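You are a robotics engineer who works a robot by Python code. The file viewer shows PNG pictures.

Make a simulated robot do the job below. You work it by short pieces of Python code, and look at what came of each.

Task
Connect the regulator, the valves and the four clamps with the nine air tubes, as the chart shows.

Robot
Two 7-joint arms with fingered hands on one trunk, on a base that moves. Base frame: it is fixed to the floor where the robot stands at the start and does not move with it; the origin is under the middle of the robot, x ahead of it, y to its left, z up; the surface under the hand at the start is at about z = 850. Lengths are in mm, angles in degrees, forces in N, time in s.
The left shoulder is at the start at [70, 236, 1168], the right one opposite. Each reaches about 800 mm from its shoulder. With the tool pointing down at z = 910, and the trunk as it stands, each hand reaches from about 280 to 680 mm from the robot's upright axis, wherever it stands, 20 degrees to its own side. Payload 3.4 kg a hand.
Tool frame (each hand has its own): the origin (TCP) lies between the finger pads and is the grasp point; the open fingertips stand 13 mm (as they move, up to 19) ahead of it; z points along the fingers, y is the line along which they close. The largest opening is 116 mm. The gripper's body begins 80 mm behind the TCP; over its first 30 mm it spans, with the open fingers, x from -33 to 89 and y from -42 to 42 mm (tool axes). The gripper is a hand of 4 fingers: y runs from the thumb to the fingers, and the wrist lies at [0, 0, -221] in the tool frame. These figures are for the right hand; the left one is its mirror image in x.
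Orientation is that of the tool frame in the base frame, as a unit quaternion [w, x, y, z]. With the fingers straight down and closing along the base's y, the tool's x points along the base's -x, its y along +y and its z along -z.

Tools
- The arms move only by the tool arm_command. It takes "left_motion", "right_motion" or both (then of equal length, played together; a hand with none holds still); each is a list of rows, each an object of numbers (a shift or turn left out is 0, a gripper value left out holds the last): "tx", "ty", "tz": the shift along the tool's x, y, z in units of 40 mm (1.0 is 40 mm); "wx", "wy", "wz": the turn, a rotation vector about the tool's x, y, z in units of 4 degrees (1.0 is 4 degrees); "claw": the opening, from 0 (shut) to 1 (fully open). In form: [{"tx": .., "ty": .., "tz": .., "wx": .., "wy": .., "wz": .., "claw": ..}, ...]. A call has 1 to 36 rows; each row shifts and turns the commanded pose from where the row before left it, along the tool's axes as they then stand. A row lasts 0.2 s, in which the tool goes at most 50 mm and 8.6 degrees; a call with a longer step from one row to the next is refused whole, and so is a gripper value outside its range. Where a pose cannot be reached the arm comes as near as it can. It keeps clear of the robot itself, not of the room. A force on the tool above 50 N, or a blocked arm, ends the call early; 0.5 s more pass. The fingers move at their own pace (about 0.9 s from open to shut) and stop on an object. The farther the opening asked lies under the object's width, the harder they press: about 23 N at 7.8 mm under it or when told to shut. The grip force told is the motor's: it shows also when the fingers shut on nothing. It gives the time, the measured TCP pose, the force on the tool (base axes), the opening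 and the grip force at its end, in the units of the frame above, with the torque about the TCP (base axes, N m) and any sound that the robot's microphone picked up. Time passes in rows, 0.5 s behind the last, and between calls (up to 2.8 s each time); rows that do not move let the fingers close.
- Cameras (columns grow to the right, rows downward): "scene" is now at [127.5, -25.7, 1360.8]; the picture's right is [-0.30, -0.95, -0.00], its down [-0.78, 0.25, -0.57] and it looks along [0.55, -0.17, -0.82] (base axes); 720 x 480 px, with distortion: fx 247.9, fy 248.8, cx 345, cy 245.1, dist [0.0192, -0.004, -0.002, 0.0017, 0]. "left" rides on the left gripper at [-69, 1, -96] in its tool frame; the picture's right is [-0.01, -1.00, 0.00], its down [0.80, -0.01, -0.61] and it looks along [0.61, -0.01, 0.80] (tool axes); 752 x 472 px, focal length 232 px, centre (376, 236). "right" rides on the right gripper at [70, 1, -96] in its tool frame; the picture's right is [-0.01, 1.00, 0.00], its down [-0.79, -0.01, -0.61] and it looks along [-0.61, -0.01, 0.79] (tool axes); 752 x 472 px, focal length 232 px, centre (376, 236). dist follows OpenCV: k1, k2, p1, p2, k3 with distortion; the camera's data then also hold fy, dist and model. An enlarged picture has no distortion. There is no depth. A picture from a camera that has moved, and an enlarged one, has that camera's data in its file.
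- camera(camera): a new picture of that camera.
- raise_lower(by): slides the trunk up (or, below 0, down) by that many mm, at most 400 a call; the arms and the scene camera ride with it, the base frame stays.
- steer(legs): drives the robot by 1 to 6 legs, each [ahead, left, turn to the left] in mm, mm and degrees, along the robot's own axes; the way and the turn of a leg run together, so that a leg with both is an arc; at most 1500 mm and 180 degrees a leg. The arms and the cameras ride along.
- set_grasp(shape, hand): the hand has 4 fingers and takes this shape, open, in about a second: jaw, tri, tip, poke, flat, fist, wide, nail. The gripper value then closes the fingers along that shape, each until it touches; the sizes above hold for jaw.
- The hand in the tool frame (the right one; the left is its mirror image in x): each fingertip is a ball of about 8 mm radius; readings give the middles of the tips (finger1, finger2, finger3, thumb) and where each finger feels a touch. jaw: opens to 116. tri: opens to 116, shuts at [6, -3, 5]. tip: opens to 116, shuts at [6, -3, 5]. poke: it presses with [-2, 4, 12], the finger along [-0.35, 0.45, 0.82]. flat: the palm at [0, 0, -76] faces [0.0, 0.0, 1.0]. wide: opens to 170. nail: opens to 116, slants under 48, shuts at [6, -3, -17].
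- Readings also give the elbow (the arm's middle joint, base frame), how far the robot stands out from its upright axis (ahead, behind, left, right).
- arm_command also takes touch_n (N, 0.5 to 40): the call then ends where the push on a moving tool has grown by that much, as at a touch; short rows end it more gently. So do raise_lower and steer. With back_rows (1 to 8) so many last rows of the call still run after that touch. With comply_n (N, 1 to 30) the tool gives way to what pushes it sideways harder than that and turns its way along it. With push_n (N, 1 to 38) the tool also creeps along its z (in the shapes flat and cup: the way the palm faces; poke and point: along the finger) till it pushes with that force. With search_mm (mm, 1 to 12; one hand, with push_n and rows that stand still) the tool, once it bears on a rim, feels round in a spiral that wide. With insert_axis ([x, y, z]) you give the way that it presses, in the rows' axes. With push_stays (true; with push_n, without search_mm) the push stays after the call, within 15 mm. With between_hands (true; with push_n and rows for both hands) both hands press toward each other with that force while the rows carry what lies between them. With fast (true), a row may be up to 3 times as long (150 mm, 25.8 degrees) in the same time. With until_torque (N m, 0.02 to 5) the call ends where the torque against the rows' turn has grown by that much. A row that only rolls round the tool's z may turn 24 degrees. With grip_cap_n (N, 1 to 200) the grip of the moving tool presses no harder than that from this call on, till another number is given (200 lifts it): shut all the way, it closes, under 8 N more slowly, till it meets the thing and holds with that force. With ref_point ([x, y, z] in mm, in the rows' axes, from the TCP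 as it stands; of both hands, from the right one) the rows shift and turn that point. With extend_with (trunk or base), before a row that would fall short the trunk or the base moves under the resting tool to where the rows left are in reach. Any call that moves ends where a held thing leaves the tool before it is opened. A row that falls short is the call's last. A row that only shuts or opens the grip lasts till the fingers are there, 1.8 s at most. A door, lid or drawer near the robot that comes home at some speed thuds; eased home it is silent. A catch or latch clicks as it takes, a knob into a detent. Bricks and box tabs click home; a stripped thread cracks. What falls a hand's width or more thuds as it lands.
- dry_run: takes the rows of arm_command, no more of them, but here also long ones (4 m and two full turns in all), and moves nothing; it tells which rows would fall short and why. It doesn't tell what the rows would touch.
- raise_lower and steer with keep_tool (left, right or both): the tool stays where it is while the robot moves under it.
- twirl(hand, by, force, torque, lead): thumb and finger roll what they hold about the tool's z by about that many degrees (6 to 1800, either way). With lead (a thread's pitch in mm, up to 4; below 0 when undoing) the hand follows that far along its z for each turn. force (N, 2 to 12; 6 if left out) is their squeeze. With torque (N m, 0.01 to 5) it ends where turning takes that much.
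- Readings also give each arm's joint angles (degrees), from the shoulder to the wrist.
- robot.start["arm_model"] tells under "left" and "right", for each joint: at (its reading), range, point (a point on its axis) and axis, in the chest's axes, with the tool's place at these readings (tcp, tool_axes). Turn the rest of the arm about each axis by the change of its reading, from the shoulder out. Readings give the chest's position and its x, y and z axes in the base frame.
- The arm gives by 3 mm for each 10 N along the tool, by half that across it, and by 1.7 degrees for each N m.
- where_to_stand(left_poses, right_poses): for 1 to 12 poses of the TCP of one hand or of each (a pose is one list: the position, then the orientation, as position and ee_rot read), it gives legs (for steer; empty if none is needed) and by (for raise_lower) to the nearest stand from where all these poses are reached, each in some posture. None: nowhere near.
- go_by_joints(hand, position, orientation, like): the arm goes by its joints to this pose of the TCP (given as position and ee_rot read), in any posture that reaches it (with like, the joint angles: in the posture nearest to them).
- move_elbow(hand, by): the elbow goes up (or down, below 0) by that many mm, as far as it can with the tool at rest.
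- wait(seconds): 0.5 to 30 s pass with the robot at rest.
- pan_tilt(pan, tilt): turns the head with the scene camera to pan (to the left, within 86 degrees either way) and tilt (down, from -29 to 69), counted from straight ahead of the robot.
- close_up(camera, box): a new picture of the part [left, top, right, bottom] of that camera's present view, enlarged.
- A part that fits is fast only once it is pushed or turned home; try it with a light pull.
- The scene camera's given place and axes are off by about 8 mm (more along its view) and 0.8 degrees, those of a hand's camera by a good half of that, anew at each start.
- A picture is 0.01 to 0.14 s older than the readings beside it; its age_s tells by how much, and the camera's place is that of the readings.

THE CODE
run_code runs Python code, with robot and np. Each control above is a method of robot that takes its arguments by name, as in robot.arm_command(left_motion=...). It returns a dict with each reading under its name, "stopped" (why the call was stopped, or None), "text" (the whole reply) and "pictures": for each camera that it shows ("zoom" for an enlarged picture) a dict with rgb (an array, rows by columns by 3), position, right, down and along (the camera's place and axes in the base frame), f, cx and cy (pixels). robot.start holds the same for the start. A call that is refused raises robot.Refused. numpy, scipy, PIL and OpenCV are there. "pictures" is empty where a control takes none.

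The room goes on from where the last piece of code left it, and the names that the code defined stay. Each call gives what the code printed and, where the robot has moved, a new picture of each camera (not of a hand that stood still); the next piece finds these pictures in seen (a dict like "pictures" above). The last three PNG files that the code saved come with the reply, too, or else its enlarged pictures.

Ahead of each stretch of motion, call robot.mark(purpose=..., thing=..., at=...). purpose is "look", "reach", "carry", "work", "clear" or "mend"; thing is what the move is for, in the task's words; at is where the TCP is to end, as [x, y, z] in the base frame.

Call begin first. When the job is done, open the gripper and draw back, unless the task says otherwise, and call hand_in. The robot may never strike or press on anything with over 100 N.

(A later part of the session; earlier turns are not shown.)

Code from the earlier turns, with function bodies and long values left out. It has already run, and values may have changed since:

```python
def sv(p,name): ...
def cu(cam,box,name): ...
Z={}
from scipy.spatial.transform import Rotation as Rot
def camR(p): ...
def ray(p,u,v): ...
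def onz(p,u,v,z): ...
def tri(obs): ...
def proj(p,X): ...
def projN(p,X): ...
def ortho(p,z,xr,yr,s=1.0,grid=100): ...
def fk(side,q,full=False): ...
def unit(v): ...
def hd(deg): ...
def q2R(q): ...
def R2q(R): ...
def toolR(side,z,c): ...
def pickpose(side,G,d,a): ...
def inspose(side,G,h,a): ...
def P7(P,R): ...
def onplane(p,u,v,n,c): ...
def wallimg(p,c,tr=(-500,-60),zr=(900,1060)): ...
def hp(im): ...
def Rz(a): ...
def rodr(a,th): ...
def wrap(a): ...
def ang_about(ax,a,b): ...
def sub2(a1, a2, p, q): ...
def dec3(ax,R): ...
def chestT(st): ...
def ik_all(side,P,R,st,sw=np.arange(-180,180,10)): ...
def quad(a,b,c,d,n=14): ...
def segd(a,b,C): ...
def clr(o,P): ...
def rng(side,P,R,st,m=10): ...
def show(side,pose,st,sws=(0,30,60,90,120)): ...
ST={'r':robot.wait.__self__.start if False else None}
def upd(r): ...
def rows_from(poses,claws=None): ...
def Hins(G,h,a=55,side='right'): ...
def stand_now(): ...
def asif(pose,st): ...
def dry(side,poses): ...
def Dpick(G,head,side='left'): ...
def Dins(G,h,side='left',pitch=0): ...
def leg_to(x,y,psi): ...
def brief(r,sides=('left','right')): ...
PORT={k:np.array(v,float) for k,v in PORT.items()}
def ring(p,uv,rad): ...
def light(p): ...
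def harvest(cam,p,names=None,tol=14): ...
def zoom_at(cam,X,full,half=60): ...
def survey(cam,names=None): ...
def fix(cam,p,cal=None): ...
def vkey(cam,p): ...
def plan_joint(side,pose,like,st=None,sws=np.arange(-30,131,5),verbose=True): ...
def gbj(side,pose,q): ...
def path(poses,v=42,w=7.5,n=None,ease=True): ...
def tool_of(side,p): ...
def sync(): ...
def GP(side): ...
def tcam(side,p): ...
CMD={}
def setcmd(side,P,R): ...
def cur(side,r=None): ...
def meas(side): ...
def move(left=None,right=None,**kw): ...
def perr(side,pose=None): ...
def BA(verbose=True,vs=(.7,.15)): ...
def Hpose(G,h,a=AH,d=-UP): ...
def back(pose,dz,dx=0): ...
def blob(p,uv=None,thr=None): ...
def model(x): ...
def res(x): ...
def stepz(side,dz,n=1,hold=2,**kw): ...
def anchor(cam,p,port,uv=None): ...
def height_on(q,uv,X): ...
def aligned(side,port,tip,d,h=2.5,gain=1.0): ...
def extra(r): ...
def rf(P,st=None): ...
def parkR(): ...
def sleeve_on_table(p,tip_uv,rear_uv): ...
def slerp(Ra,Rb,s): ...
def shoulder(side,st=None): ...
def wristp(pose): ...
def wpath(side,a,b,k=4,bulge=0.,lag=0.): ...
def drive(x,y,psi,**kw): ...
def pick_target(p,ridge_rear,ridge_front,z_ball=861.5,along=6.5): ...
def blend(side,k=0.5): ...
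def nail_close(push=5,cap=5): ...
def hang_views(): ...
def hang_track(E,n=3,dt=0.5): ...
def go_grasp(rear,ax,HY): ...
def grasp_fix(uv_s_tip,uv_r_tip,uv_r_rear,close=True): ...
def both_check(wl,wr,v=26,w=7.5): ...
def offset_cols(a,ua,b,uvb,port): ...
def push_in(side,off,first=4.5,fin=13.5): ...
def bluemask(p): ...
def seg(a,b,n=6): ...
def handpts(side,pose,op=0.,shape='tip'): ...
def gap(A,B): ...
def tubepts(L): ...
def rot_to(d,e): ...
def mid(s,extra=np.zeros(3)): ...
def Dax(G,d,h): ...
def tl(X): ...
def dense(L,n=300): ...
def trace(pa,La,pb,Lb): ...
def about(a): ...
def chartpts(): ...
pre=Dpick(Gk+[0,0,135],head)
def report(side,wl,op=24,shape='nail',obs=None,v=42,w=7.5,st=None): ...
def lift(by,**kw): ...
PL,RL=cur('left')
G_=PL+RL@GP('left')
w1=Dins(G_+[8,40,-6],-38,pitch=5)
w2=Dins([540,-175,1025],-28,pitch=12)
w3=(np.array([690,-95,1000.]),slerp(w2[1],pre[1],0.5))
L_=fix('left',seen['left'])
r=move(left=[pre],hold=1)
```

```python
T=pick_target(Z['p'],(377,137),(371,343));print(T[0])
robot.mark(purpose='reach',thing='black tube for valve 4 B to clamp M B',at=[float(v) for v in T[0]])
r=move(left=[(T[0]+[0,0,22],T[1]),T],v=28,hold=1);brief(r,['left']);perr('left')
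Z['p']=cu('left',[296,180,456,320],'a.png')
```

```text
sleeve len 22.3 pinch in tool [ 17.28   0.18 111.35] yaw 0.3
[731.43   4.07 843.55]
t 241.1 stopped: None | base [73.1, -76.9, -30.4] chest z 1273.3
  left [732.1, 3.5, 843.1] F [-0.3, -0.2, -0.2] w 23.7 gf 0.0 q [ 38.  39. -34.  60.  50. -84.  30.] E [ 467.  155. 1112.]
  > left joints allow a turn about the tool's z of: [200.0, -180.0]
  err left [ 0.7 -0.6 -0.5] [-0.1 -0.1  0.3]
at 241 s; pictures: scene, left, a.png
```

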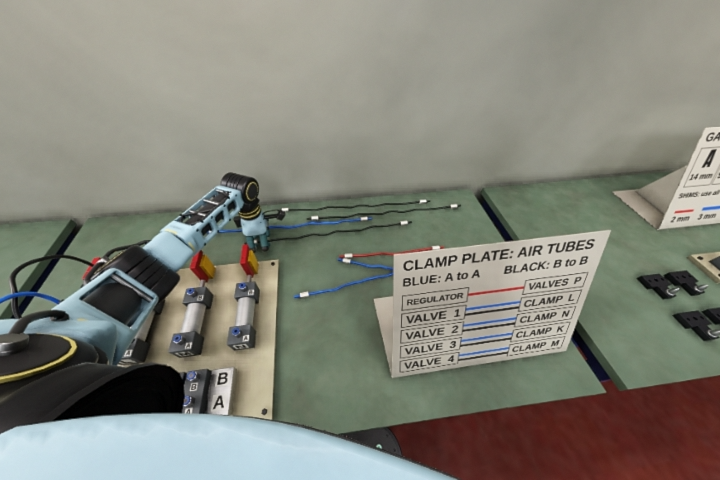

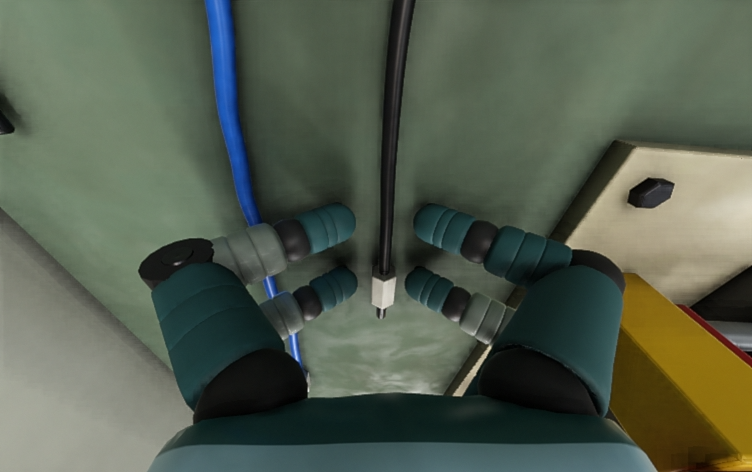

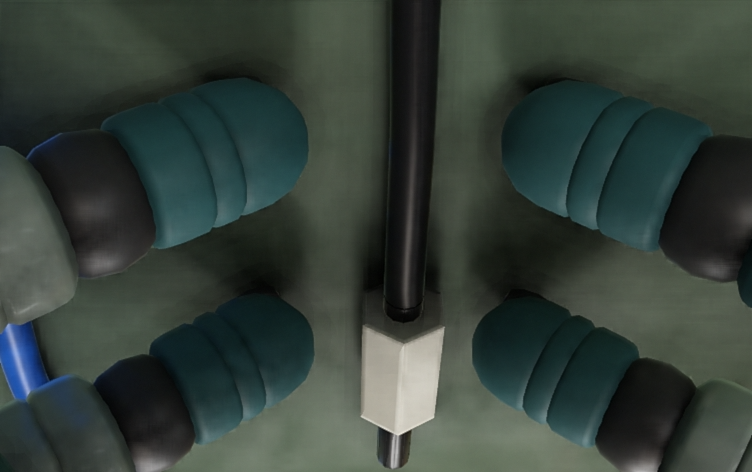

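```python
t=tcam('left',Z['p'])
for z in (-22,-20,-18,-16):
    a_,b_=onz(t,403,343,z),onz(t,396,435,z);print(z,a_.round(1),b_.round(1),np.linalg.norm(a_-b_).round(1),'w',np.linalg.norm(onz(t,363,325,z+3.4)-onz(t,445,326,z+3.4)).round(1),'ref',onz(t,398,327,z).round(1))
```

```text
-22 [ 12.8  -1.1 -22. ] [ 34.3  -0.7 -22. ] 21.5 w 11.8 ref [  9.5  -0.2 -22. ]
-20 [ 15.1  -1.2 -20. ] [ 37.2  -0.9 -20. ] 22.1 w 12.1 ref [ 11.7  -0.4 -20. ]
-18 [ 17.4  -1.4 -18. ] [ 40.1  -1.  -18. ] 22.7 w 12.4 ref [ 13.9  -0.5 -18. ]
-16 [ 19.6  -1.5 -16. ] [ 42.9  -1.2 -16. ] 23.3 w 12.7 ref [ 16.1  -0.6 -16. ]
at 241 s; pictures: none, as the robot has not moved
```

```python
blend('left');P,R=cur('left');r=move(left=[(P+R@np.array([3.3,-0.6,0]),R)],check=False)
r=nail_close()
```

```text
press [732.7, 5.2, 841.2] [-0.8, -0.2, 5.9]
 shut [733.2, 5.1, 841.2] [-0.17, 0.08, 5.7] 4.8 [[18.8, 12.4, -18.6], [18.7, -13.1, -18.3]] [[-17.7, 5.0, -8.2], [18.9, 7.4, -14.7], [18.9, -7.1, -14.9], [-17.3, -3.7, -7.1]]
 lift [731.9, 6.8, 864.3] 5.4 [[18.8, 12.4, -18.6], [19.5, -12.1, -17.8]] [None, [18.1, 6.3, -15.5], [19.3, -7.2, -14.4], None]
at 245 s; pictures: scene, left, a.png, b.png
```

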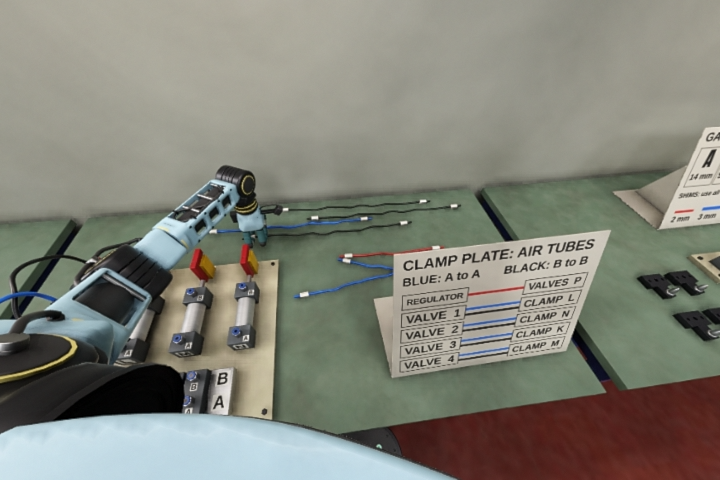

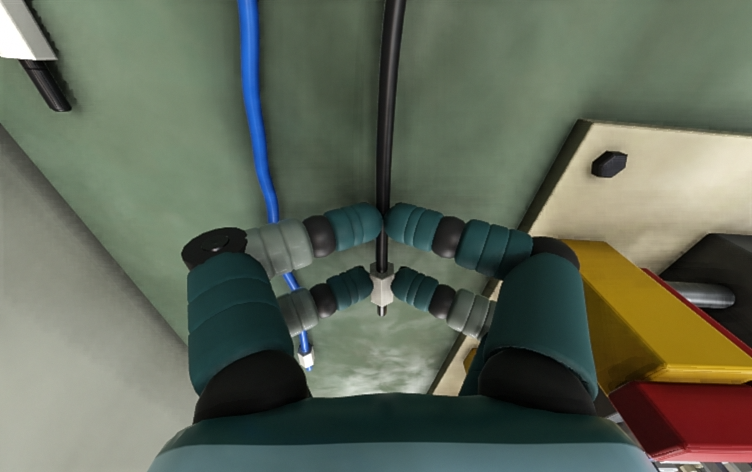

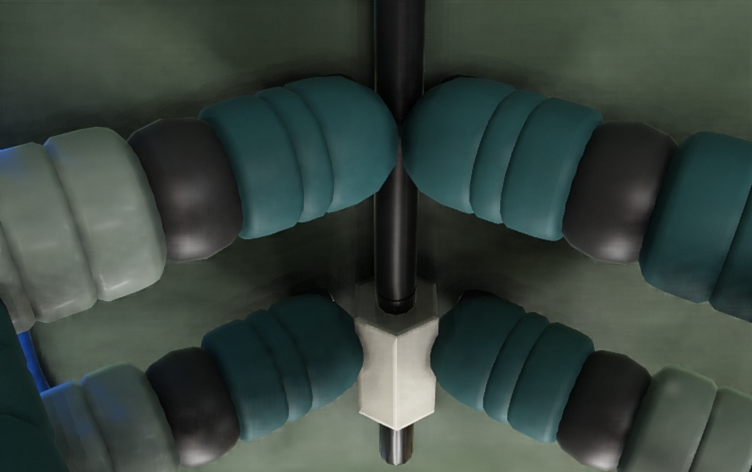

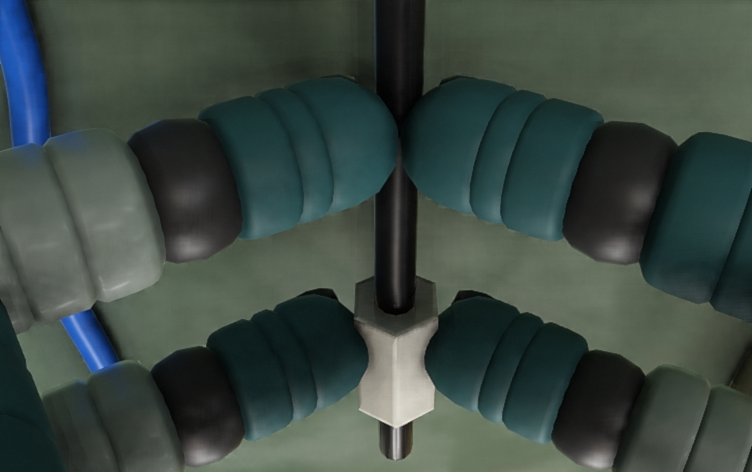

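```python
sI=(-55+1.6,130-0.5,10,1273.)
carry=asif(Dins([440,180,1530],-22,pitch=3),sI)
wl=[Dins([725,-40,1010],-88,pitch=55),Dins([640,-290,1230],-72,pitch=15),carry]
print(carry[0]);move(left=wl,v=32,w=6,dryonly=True)
print(min(gap(handpts('left',p,10,'nail'),handpts('right',cur('right'),34)) for p in path([cur('left')]+wl,32,6)))
robot.mark(purpose='carry',thing='black tube for valve 4 B to clamp M B',at=[float(v) for v in carry[0]])
r=move(left=wl,v=32,w=6);brief(r);print(r['left_fingertips'])
Z['p']=cu('left',[296,180,456,320],'a.png')
```

```text
[ 493.04 -374.02 1549.17]
29 rows; every row is in reach
left fingertips at the last pose, as now bent (base frame): [[493.0, -354.0, 1568.0], [494.0, -350.0, 1530.0], [473.0, -361.0, 1530.0], [478.0, -362.0, 1568.0]]
206.0601731949315
t 251.9 stopped: None | base [73.1, -76.9, -30.4] chest z 1272.7
  left [492.7, -373.3, 1547.7] F [0.3, -0.5, -1.1] w 1.8 gf 4.9 q [ 87.  -4. -26. 100.  25. -88. 116.] E [ 470.  -73. 1286.]
  right [305.7, -542.3, 1350.6] F [0.1, 1.0, -0.1] w 33.0 gf 0.1 q [ 92.  78. -43. 112. 108. -92. -83.] E [ -53. -579. 1296.]
  > left_touch: [-, [18.0, 6.3, -15.1], [17.7, -6.5, -15.3], -]
  > left joints allow a turn about the tool's z of: [330.0, -70.0]
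[[-18.7, 9.2, -17.2], [18.9, 11.2, -18.1], [18.6, -10.2, -17.9], [-19.5, -6.4, -17.4]]
at 252 s; pictures: scene, left, a.png
```

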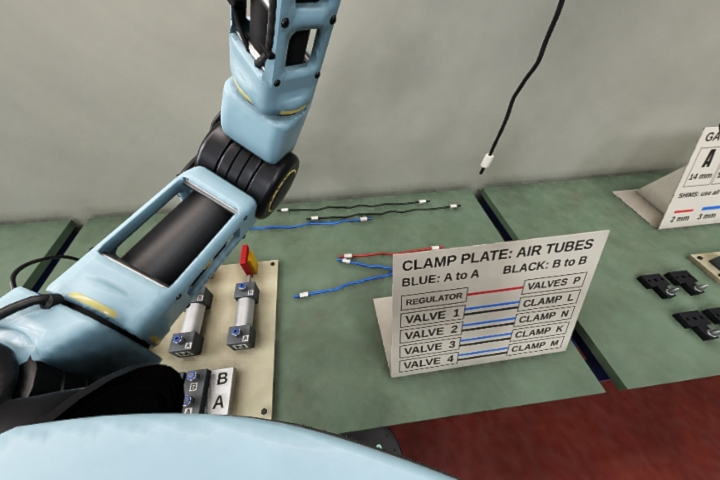

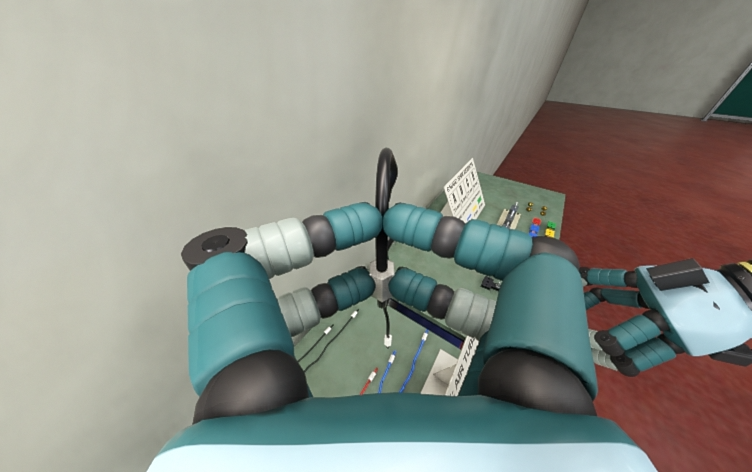

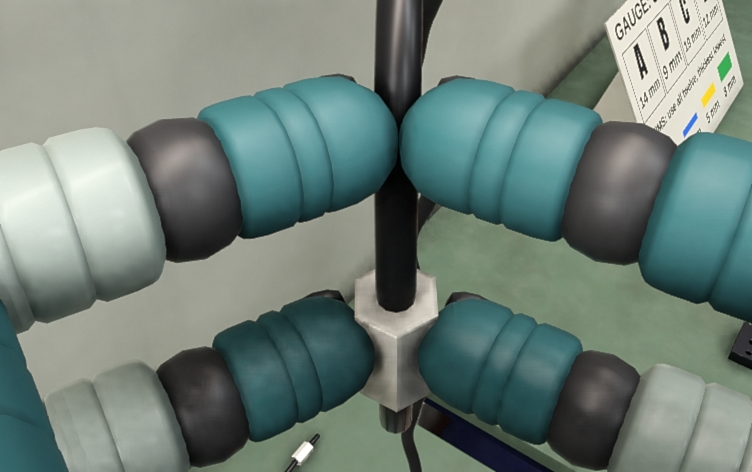

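```python
Z['p']=cu('left',[356,250,406,320],'a.png')
fr=robot.camera(camera='right')['pictures']['right'];P,R=cur('left');print(proj(fr,P+R@GP('left')));sv(fr,'b.png')
```

```text
[522.45 412.49]
at 254 s; pictures: a.png, b.png
```

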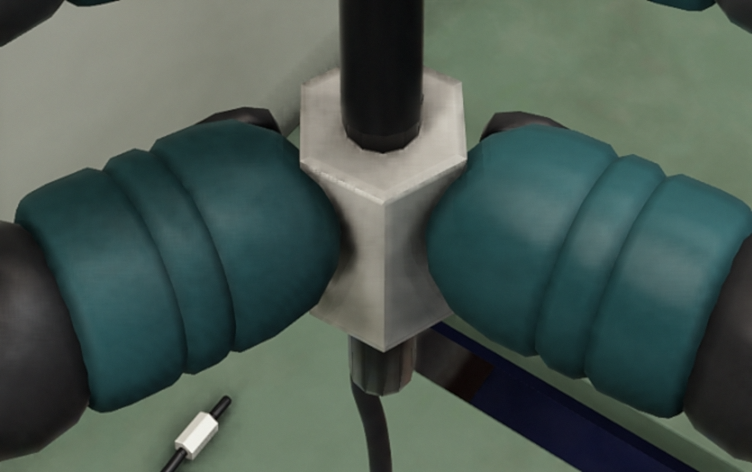

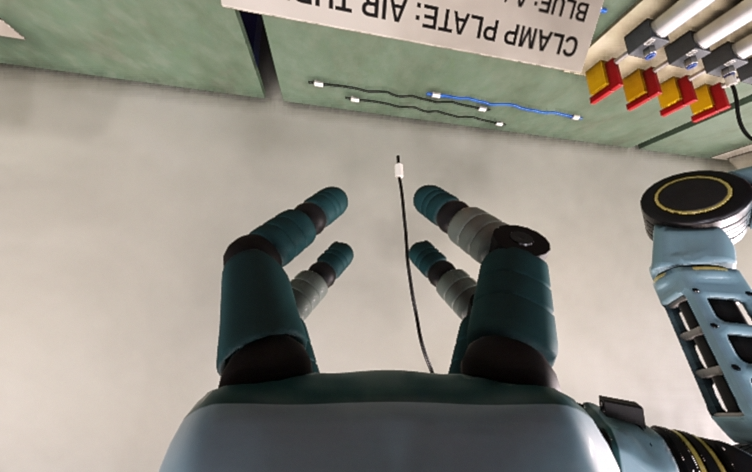

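```python
from scipy.optimize import least_squares
def fit_hex(p,pts,side='left',x0=None):
    """pts: list of (axial pos from the rear face, corner index 0..5 or None for the axis, u, v); corner 0 faces the palm, 1 is to the picture's right"""
    t=tcam(side,p)
    def model(x,s,k):
        M=Rot.from_rotvec(np.radians(x[3:6])).as_matrix();v=np.array([s,0,0.])
        if k is not None: v+=6.93*np.array([0,-np.sin(np.radians(60*k)),-np.cos(np.radians(60*k))])
        return x[:3]+M@v
    f=lambda x:np.concatenate([proj(t,model(x,s,k))-[u,v] for s,k,u,v in pts])
    o=least_squares(f,x0 if x0 is not None else [12,0,-13,0,0,0]);x=o.x;d=unit(model(x,1,None)-x[:3])
    print('rear',x[:3].round(1),'tip',model(x,37.7,None).round(1),'tip fwd tilt',np.degrees(np.arcsin(d[2])).round(1),'side tilt',np.degrees(np.arcsin(d[1])).round(1),'rms',np.sqrt(np.mean(o.fun**2)).round(1));return x[:3],d
fit_hex(Z['p'],[(0,0,384,199),(0,1,468,157),(0,2,463,84),(0,4,300,84),(0,5,300,162),(22,0,384,351),(37.7,None,382,370)])
```

```text
rear [ 11.6  -0.2 -14. ] tip [48.9 -1.5 -8.7] tip fwd tilt 8.1 side tilt -1.9 rms 1.4
at 254 s; pictures: none, as the robot has not moved
```

```python
r=drive(-55,130,10);brief(r)
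P,R=cur('left');G=P+R@GP('left');print(G)
hang_views()
```

```text
t 257.5 stopped: None | base [-52.2, 131.9, 9.6] chest z 1274.5
  left [462.7, 170.4, 1548.8] F [0.7, -0.1, 0.7] w 1.8 gf 5.0 q [ 87.  -4. -26. 100.  25. -88. 116.] E [ 254.  386. 1286.]
  right [427.9, -78.9, 1351.6] F [0.3, -0.3, -1.1] w 33.0 gf 0.1 q [ 92.  78. -43. 112. 108. -92. -83.] E [ 172. -334. 1297.]
  > left_touch: [-, [17.8, 5.1, -14.8], [16.9, -6.6, -14.6], -]
[ 444.74  179.37 1530.91]
expected [ 572.01  126.02 1185.91]
at 259 s; pictures: scene, right, left, a.png, b.png
```

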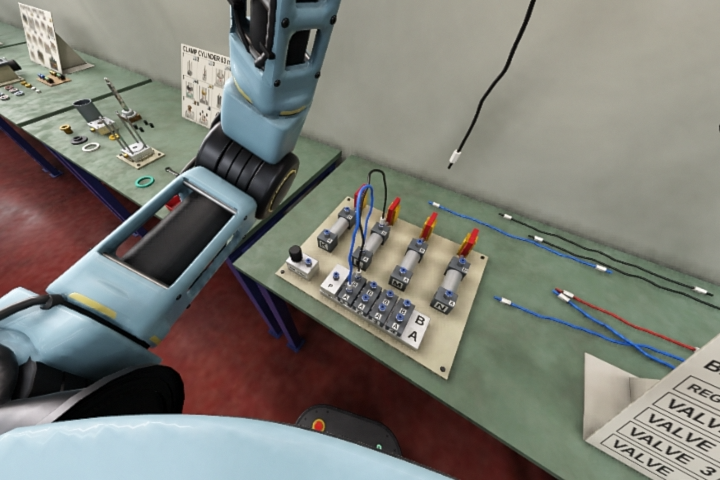

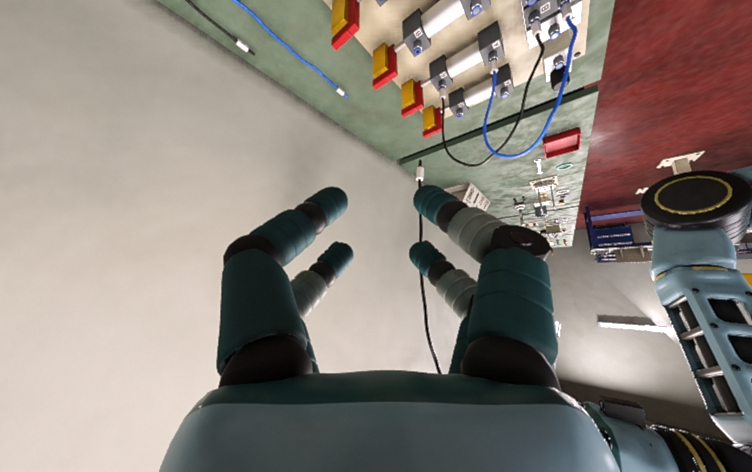

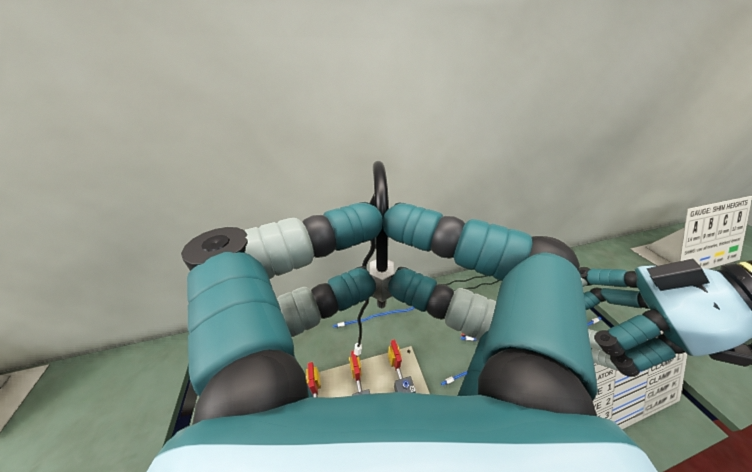

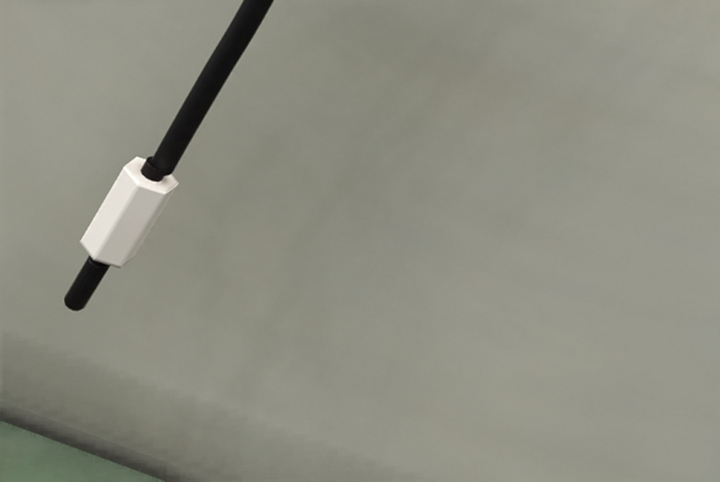

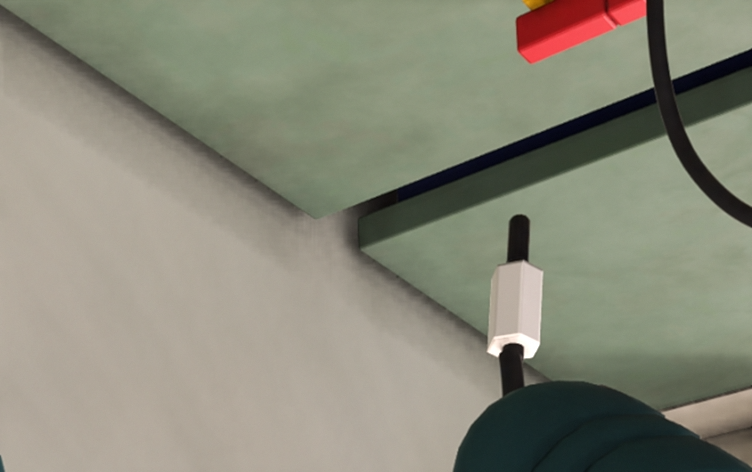

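```python
a,b=fix('scene',Z['h1']),fix('right',Z['h2'])
tip,e=tri([(a,73,305),(b,519,218)]);rear,e2=tri([(a,153,172),(b,513,350)]);print(tip,e,rear,e2,unit(tip-rear))
Z['p']=cu('left',[356,250,406,320],'a.png');print(ST['r']['left_fingertips'])
```

```text
[ 574.54  190.32 1148.13] [0.5, 0.5] [ 573.47  182.63 1190.62] [0.86, 0.86] [ 0.02  0.18 -0.98]
[[-18.7, 9.2, -17.2], [18.9, 11.2, -18.1], [18.6, -10.2, -17.9], [-19.5, -6.4, -17.4]]
at 262 s; pictures: a.png
```

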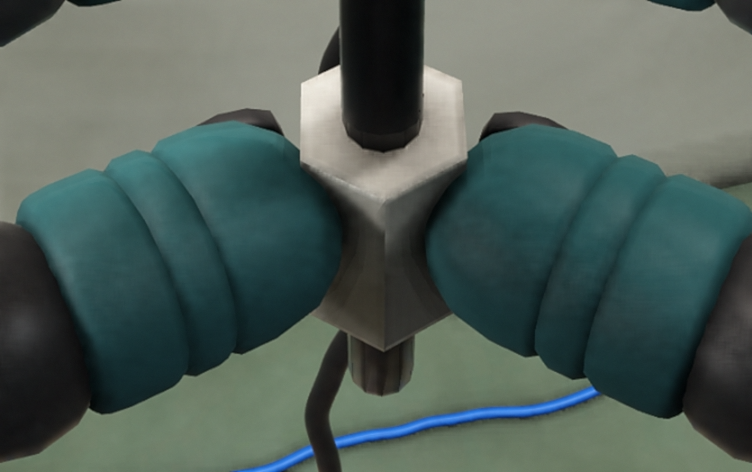

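```python
HY=42;E=np.array([572,126,1180.]);preR=Hpose(E-85*hd(HY)+[0,0,45],HY)
robot.mark(purpose='reach',thing='free end of the black tube for clamp M B',at=[float(v) for v in preR[0]])
r=move(right=[preR],rclaw=34,v=35);brief(r,['right'])
hang_track(E,n=4,dt=0.7)
```

```text
t 263.7 stopped: None | base [-52.2, 131.9, 9.6] chest z 1274.9
  right [517.5, 75.5, 1240.7] F [-0.6, -1.1, -0.1] w 33.1 gf 0.2 q [ 83.  53. -58. 110.  79. -78. -68.] E [ 266. -258. 1271.]
  > left_touch: [-, [17.5, 5.8, -14.5], [18.2, -5.6, -14.6], -]
  > right joints allow a turn about the tool's z of: [240.0, -100.0]
263.7 [402. 218.]
264.5 [405. 220.]
265.2 [407. 222.]
265.9 [408. 222.]
at 266 s; pictures: scene, right, a.png, b.png
```

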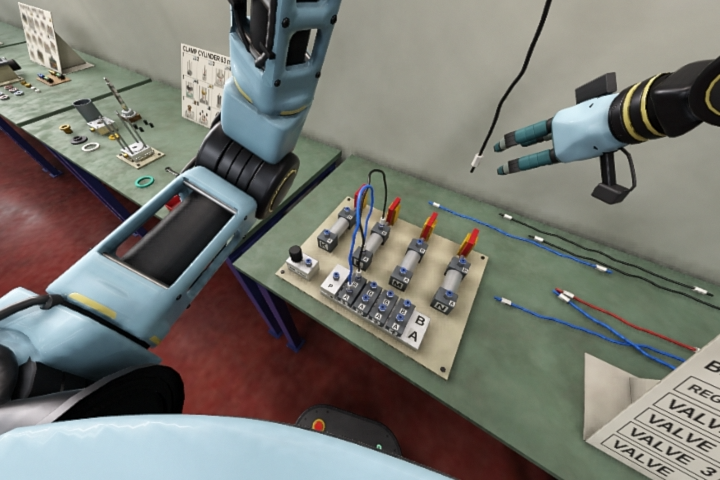

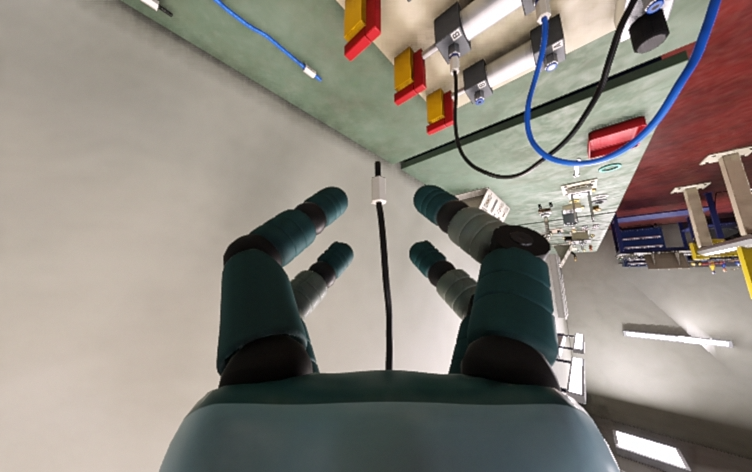

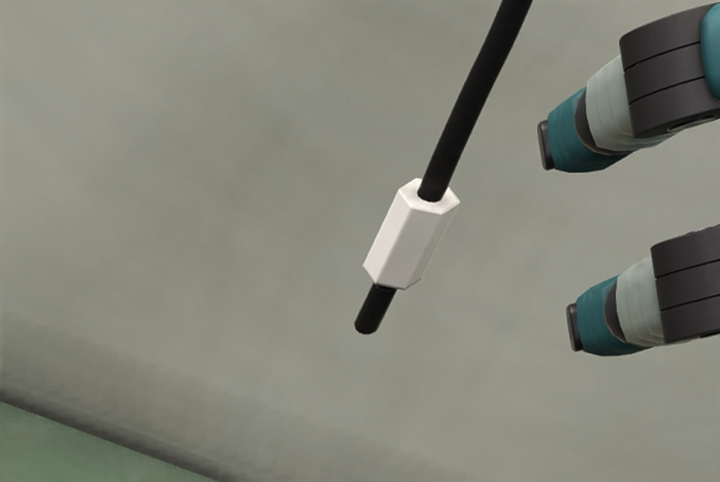

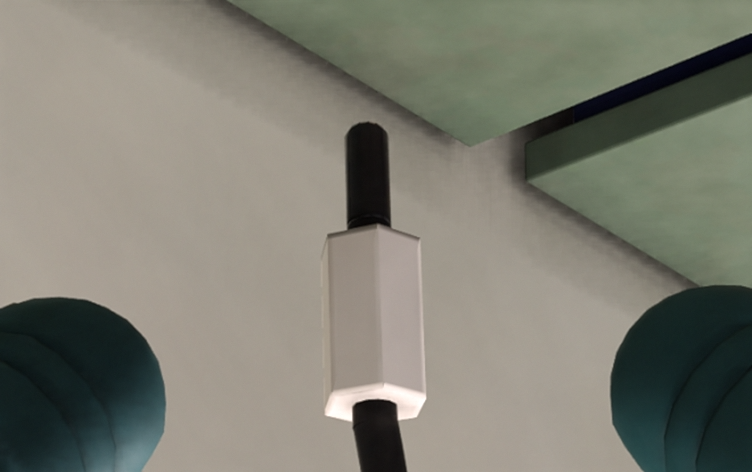

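```python
a,b=fix('scene',Z['h1']),fix('right',Z['h2'])
tip,e=tri([(a,365,329),(b,367,129)]);rear,e2=tri([(a,430,196),(b,375,405)]);ax=unit(tip-rear);print(tip,e,rear,e2,ax,np.linalg.norm(tip-rear))
robot.mark(purpose='reach',thing='free end of the black tube for clamp M B',at=[float(v) for v in Hpose(rear+7.5*ax,HY)[0]])
go_grasp(rear,ax,HY)
```

```text
[ 570.41  121.37 1160.57] [0.69, 0.69] [ 569.21  121.47 1199.11] [0.69, 0.69] [ 0.03 -0.   -1.  ] 38.562201927015025
t 267.4 stopped: None | base [-52.2, 131.9, 9.6] chest z 1284.1
  right [578.9, 127.1, 1207.9] F [1.1, -0.3, 0.0] w 33.1 gf 0.1 q [ 80.  40. -62.  95.  70. -72. -71.] E [ 304. -204. 1258.]
  > left_touch: [-, [17.5, 5.9, -14.9], [17.5, -5.7, -14.9], -]
  > right joints allow a turn about the tool's z of: [290.0, -100.0]
  err right [ 0.4 -0.2 -0.2] [-0.   0.4 -0. ]
at 267 s; pictures: scene, right, a.png, b.png
```

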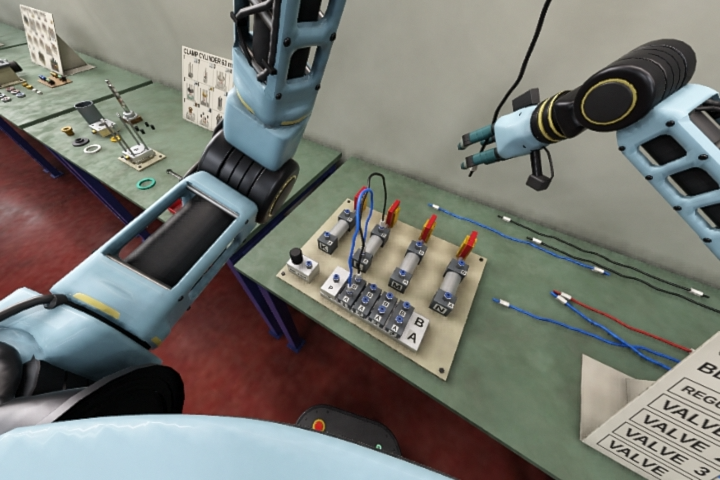

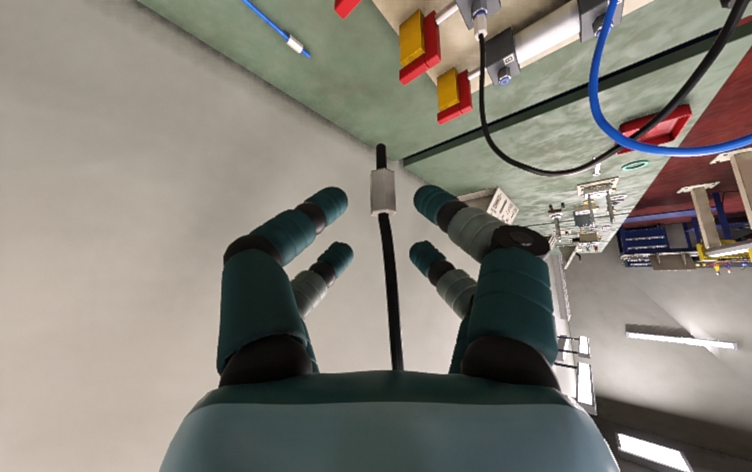

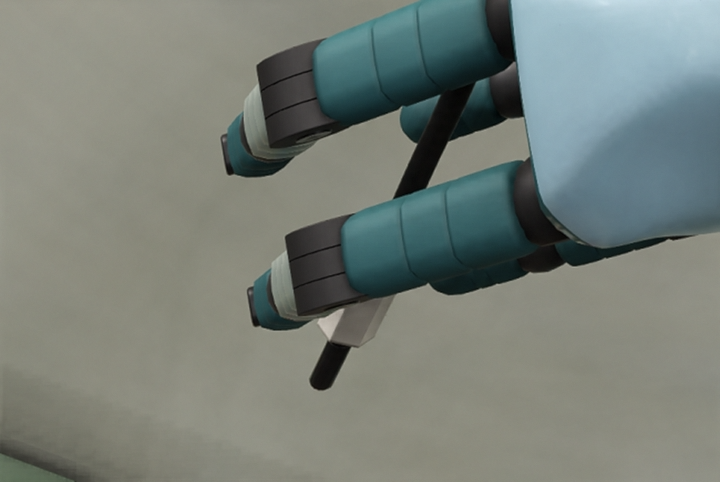

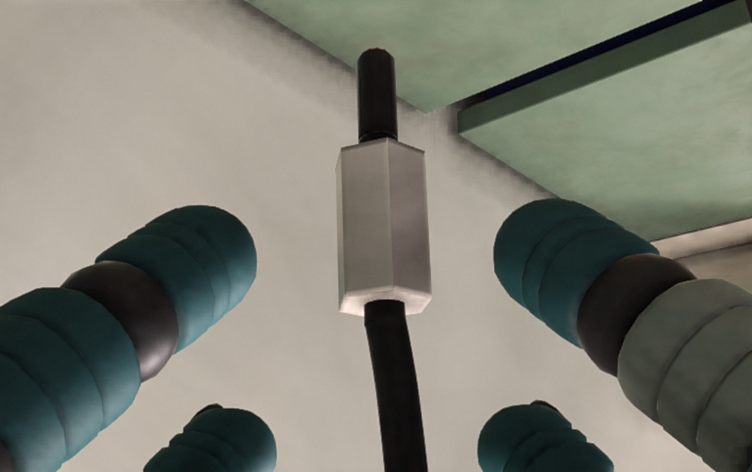

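```python
grasp_fix((320,384),(376,54),(385,303))
```

```text
ahead by size -0.7 by two views 0.7 [0.67, 0.67]
rear at -6.8 shift [1.   0.72 0.7 ]
7.2 6.8 [[18.7, 5.6, 4.9], None, None, [18.8, -6.1, 4.7]]
t 270.5 stopped: None | base [-52.2, 131.9, 9.6] chest z 1284.1
  right [577.8, 125.8, 1205.7] F [0.8, 0.2, -0.7] w 6.3 gf 22.8 q [ 80.  40. -62.  95.  70. -72. -71.] E [ 301. -207. 1260.]
  > left_touch: [-, [18.5, 5.4, -15.5], [17.2, -5.7, -14.5], -]
  > right_touch: [[18.5, 7.5, 5.3], -, -, [19.6, -6.7, 2.8]]
  > right joints allow a turn about the tool's z of: [290.0, -100.0]
at 271 s; pictures: scene, right, a.png, b.png
```

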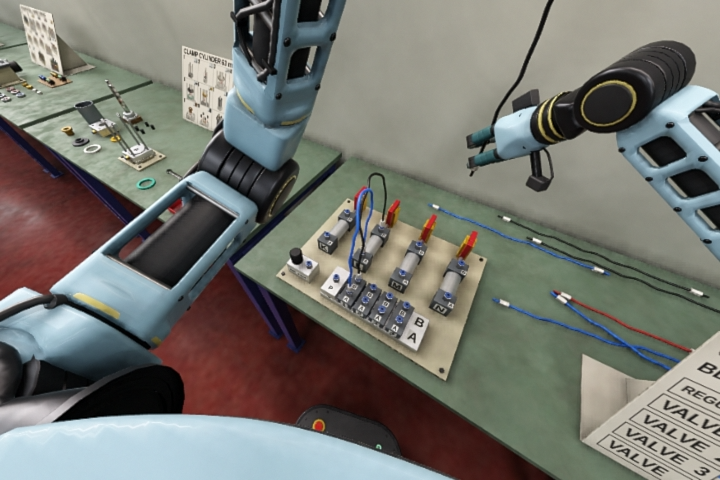

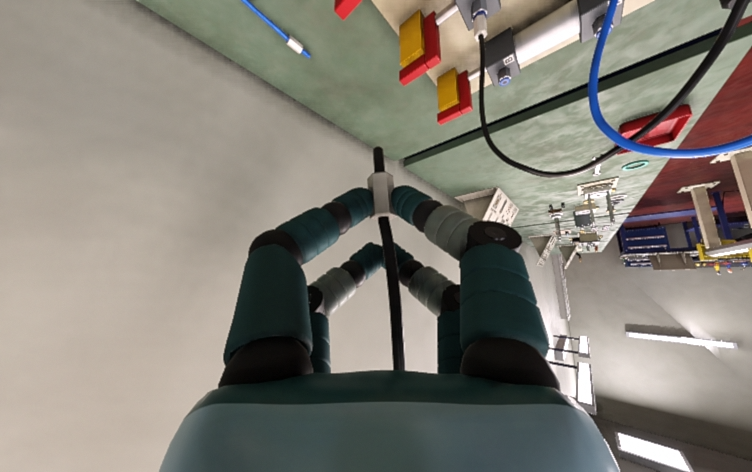

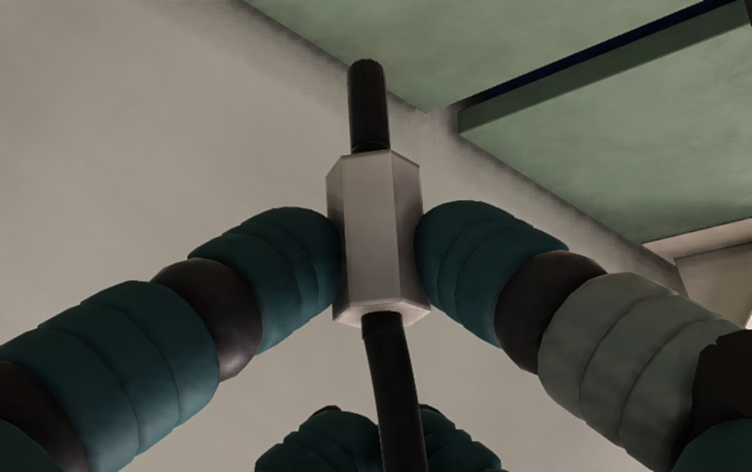

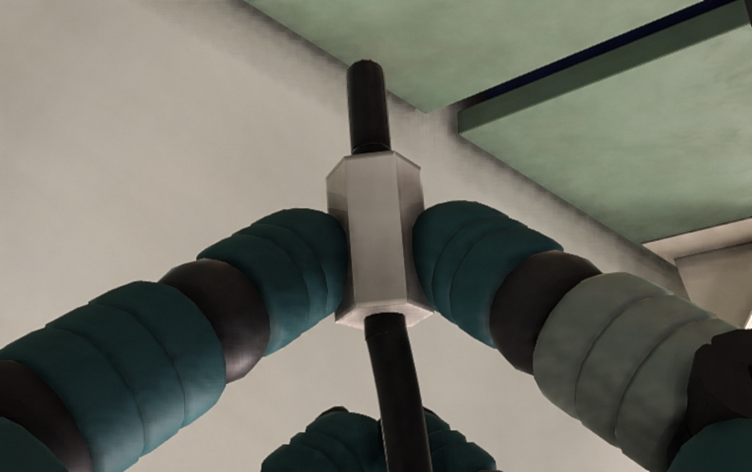

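```python
hL=Dins(PORT['4B']+[0,0,31+12],-7,pitch=8)
wl=[Dins([410,160,1260],-14,pitch=5),Dins(PORT['4B']+[4,0,110],-7,pitch=8),hL]
wr=[Hpose([615,135,1110],48),Hpose([630,150,1005],55)]
print(both_check(wl,wr));move(left=wl,right=wr,v=26,dryonly=True)
```

```text
ends apart max 368 hands apart min 85
True
23 rows; every row is in reach
left fingertips at the last pose, as now bent (base frame): [[372.0, 151.0, 1005.0], [366.0, 154.0, 968.0], [363.0, 132.0, 968.0], [370.0, 135.0, 1005.0]]
right fingertips at the last pose, as now bent (base frame): [[622.0, 155.0, 1005.0], [642.0, 173.0, 1032.0], [650.0, 167.0, 1032.0], [639.0, 142.0, 1007.0]]
at 271 s; pictures: scene
```

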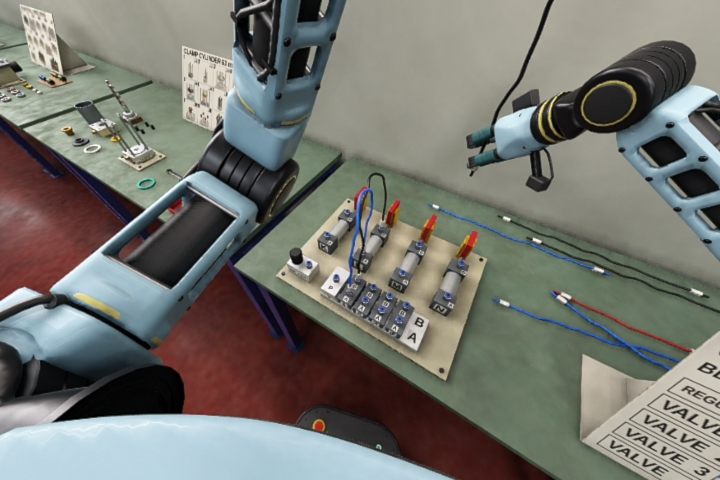

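```python
robot.mark(purpose='carry',thing='black tube end to valve 4 port B',at=[float(v) for v in hL[0]])
r=move(left=wl,right=wr,v=26,hold=1);brief(r);perr('left');print(r['left_fingertips'])
def views(port,side='left',other='right',half=40):
    if side=='left': Z['l']=cu('left',[346,240,416,345],'a.png')
    else: Z['r']=cu('right',[316,100,446,230],'a.png')
    f=robot.camera(camera=other)['pictures'][other];Z['o']=zoom_at(other,PORT[port]+[0,0,12],f,half);sv(Z['o'],'b.png')
views('4B')
```

```text
t 276.5 stopped: None | base [-52.2, 131.9, 9.6] chest z 1276.2
  left [386.0, 140.9, 985.3] F [-0.4, -0.1, -0.3] w 0.2 gf 5.0 q [ 12.  17. -73. 109. -61. -60. 168.] E [  35.  444. 1011.]
  right [636.1, 158.2, 1021.5] F [-0.3, -0.1, -0.5] w 6.2 gf 22.9 q [  66.   27.  -65.   66.   75.  -52. -105.] E [ 307. -149. 1186.]
  > right_touch: [[18.2, 6.0, 4.7], -, -, [18.2, -6.0, 2.6]]
  > left joints allow a turn about the tool's z of: [360.0, -20.0]
  > right joints allow a turn about the tool's z of: [310.0, -60.0]
  err left [ 2.2 -0.6  1. ] [ 0.1  0.1 -0.3]
[[-19.7, 8.2, -17.4], [19.3, 7.5, -19.6], [19.4, -8.7, -20.4], [-19.5, -6.4, -17.4]]
at 278 s; pictures: scene, right, left, a.png, b.png
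```

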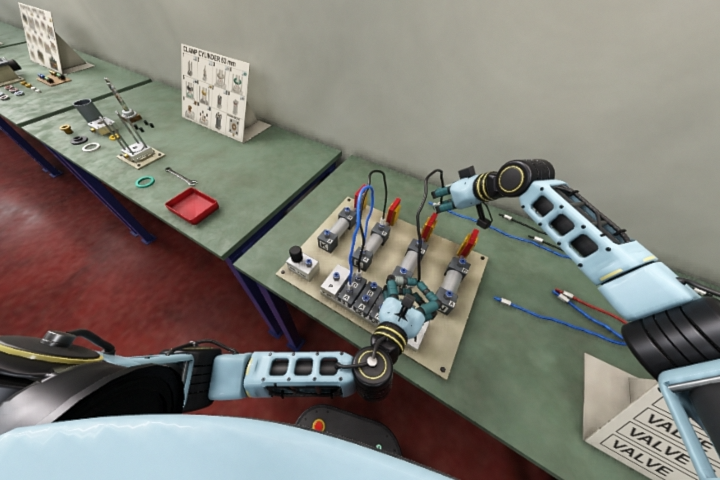

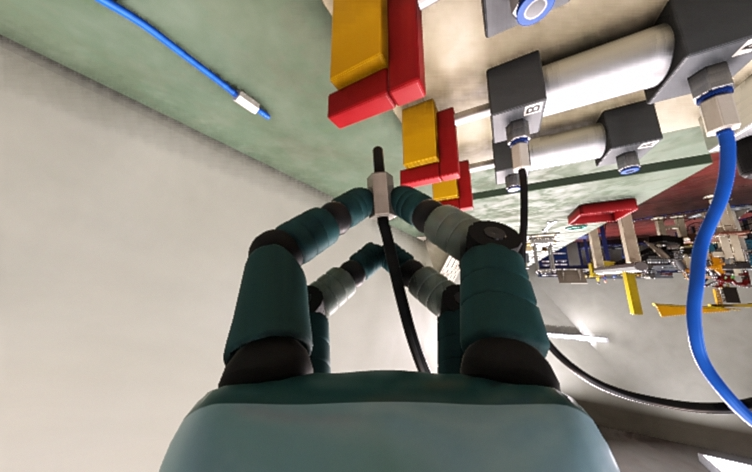

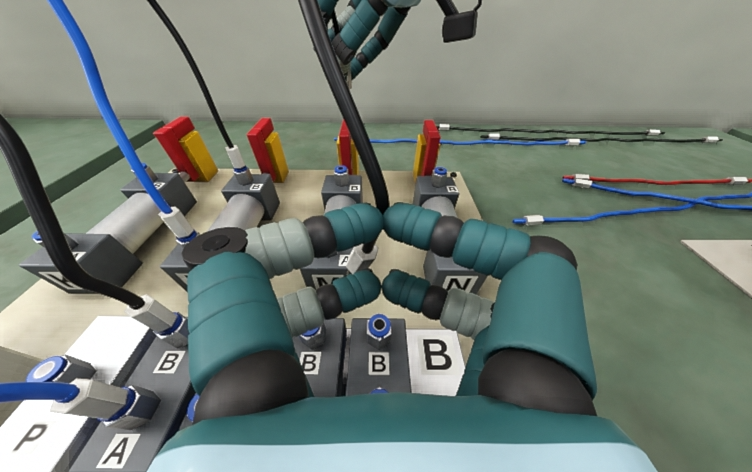

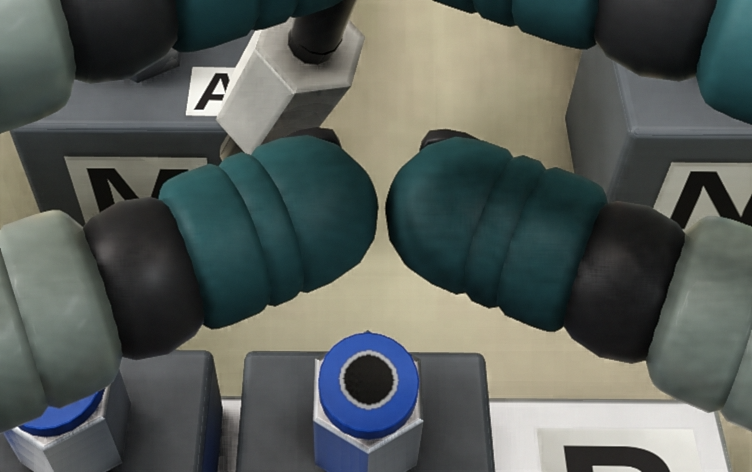

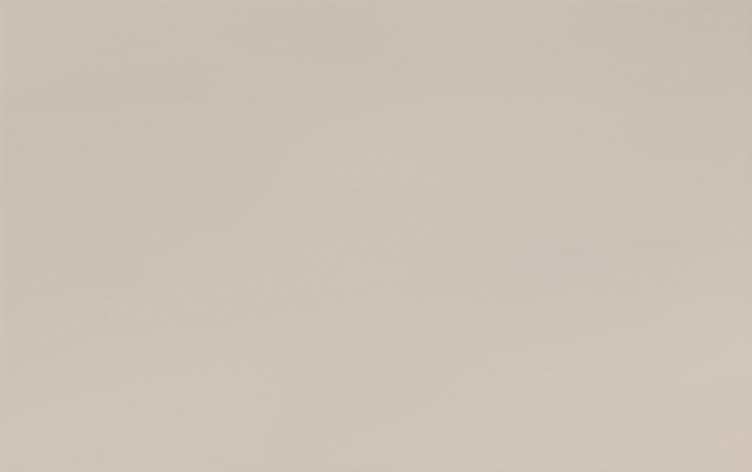

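```python
Z['l']=cu('left',[335,225,405,295],'a.png')
P,R=cur('left');X=P+R@np.array([10,5,0.]);fs=robot.camera(camera='scene')['pictures']['scene'];Z['s']=zoom_at('scene',X,fs,28);sv(Z['s'],'b.png')
Z['s2']=zoom_at('scene',np.array([480,150,1040.]),fs,95);sv(Z['s2'],'c.png')
```

```text
at 280 s; pictures: a.png, b.png, c.png
```

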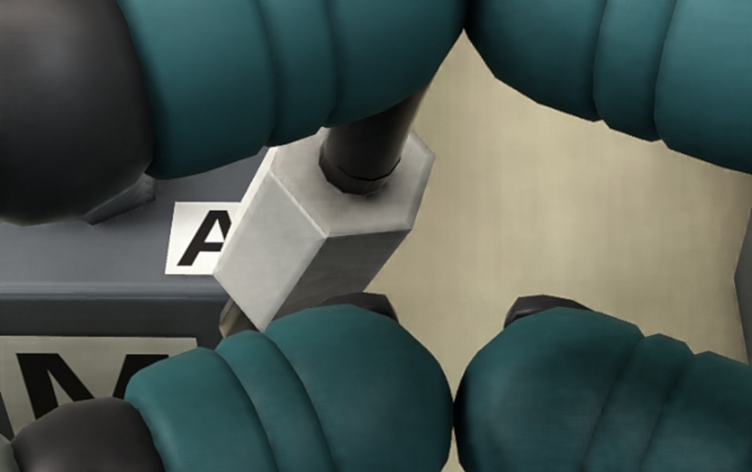

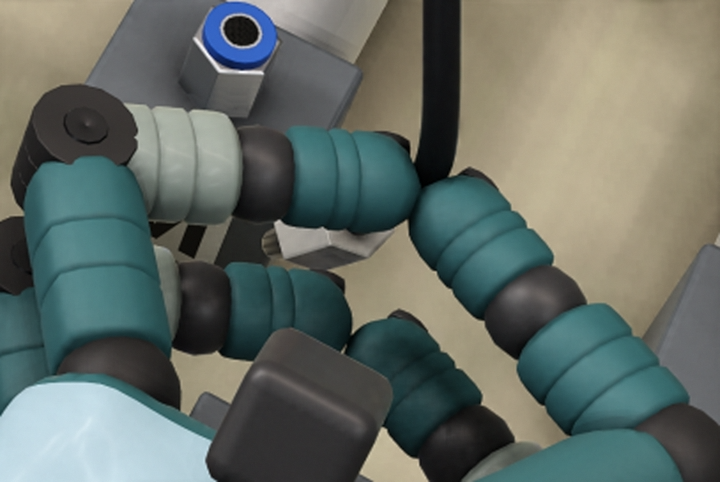

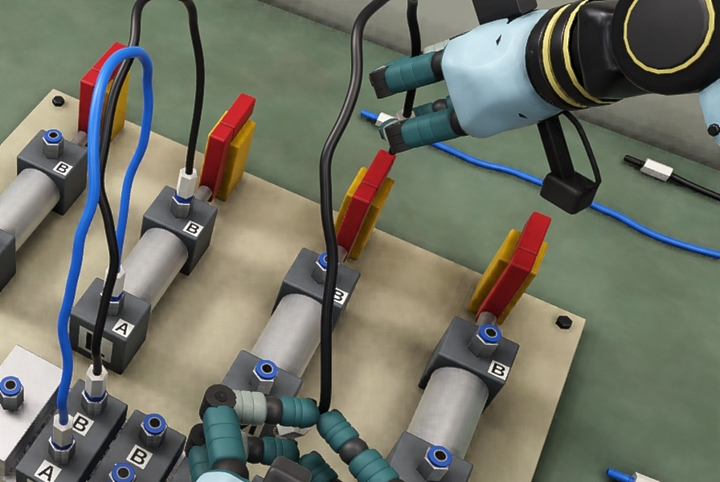

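```python
rt,dt_=fit_hex(Z['l'],[(0,0,328,238),(22,0,260,330),(0,1,412,230),(0,2,435,158),(0,5,272,172),(22,5,214,274)],x0=[10,5,0,0,-20,20])
Pt,Rt=tool_of('left',Z['l']);tipW=Pt+Rt@(rt+37.7*dt_);rearW=Pt+Rt@rt;dW=Rt@dt_;print(rearW,tipW,dW,np.degrees(np.arccos(-dW[2])),np.degrees(np.arctan2(dW[1],dW[0])))
print(proj(fix('scene',Z['s']),tipW),proj(fix('left',Z['l']),tipW),tri([(fix('scene',Z['s']),272,243),(fix('left',Z['l']),236,326)]))
print('kink dir',unit(rt-np.array([-19,0,-12.])))
```

```text
rear [10.9  7.6 -1. ] tip [43.9 19.1 13. ] tip fwd tilt 21.8 side tilt 17.7 rms 1.0
[384.76 148.97 975.21] [395.39 159.25 940.53] [ 0.28  0.27 -0.92] 23.097268363238257 44.06346479936813
[276.13 237.73] [246.92 321.99] (array([388.  , 160.02, 950.4 ]), [0.0, 0.0])
kink dir [0.91 0.23 0.34]
at 280 s; pictures: none, as the robot has not moved
```

```python
T=aligned('left','4B',tipW,dW,h=13,gain=0.9);print(T[0],T[1],T[0]+T[1]@np.array([-19,0,-13.]))
H=handpts('left',T,0,'nail');print((H[0][:,2]-H[1]).min())
robot.mark(purpose='mend',thing='black tube end to valve 4 port B',at=[float(v) for v in T[0]])
r=move(left=[T],v=10,w=4,hold=1);brief(r,['left']);perr('left');print(r['left_fingertips'])
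Z['l']=cu('left',[335,235,415,335],'a.png')
fs=robot.camera(camera='scene')['pictures']['scene'];Z['s']=zoom_at('scene',PORT['4B']+[0,0,30],fs,28);sv(Z['s'],'b.png')
```

```text
[364.8  137.82 986.21] [[-0.39  0.09  0.92]
 [-0.22  0.96 -0.18]
 [-0.89 -0.28 -0.35]] [ 360.21  144.45 1007.77]
956.7447580153588
t 282.2 stopped: None | base [-52.2, 131.9, 9.6] chest z 1276.7
  left [367.8, 136.7, 986.8] F [0.5, 0.5, -0.4] w 0.1 gf 5.0 q [ -3.  12. -59. 119. -45. -55. 157.] E [ -23.  411. 1004.]
  > right_touch: [[18.2, 6.5, 3.8], -, -, [19.3, -6.1, 3.8]]
  > left joints allow a turn about the tool's z of: [360.0, -40.0]
  err left [ 3.  -1.1  0.6] [ 0.2 -0.2  0.1]
[[-19.7, 8.2, -17.4], [19.3, 7.5, -19.6], [18.9, -8.1, -20.7], [-19.5, -6.4, -17.4]]
at 283 s; pictures: scene, left, a.png, b.png
```

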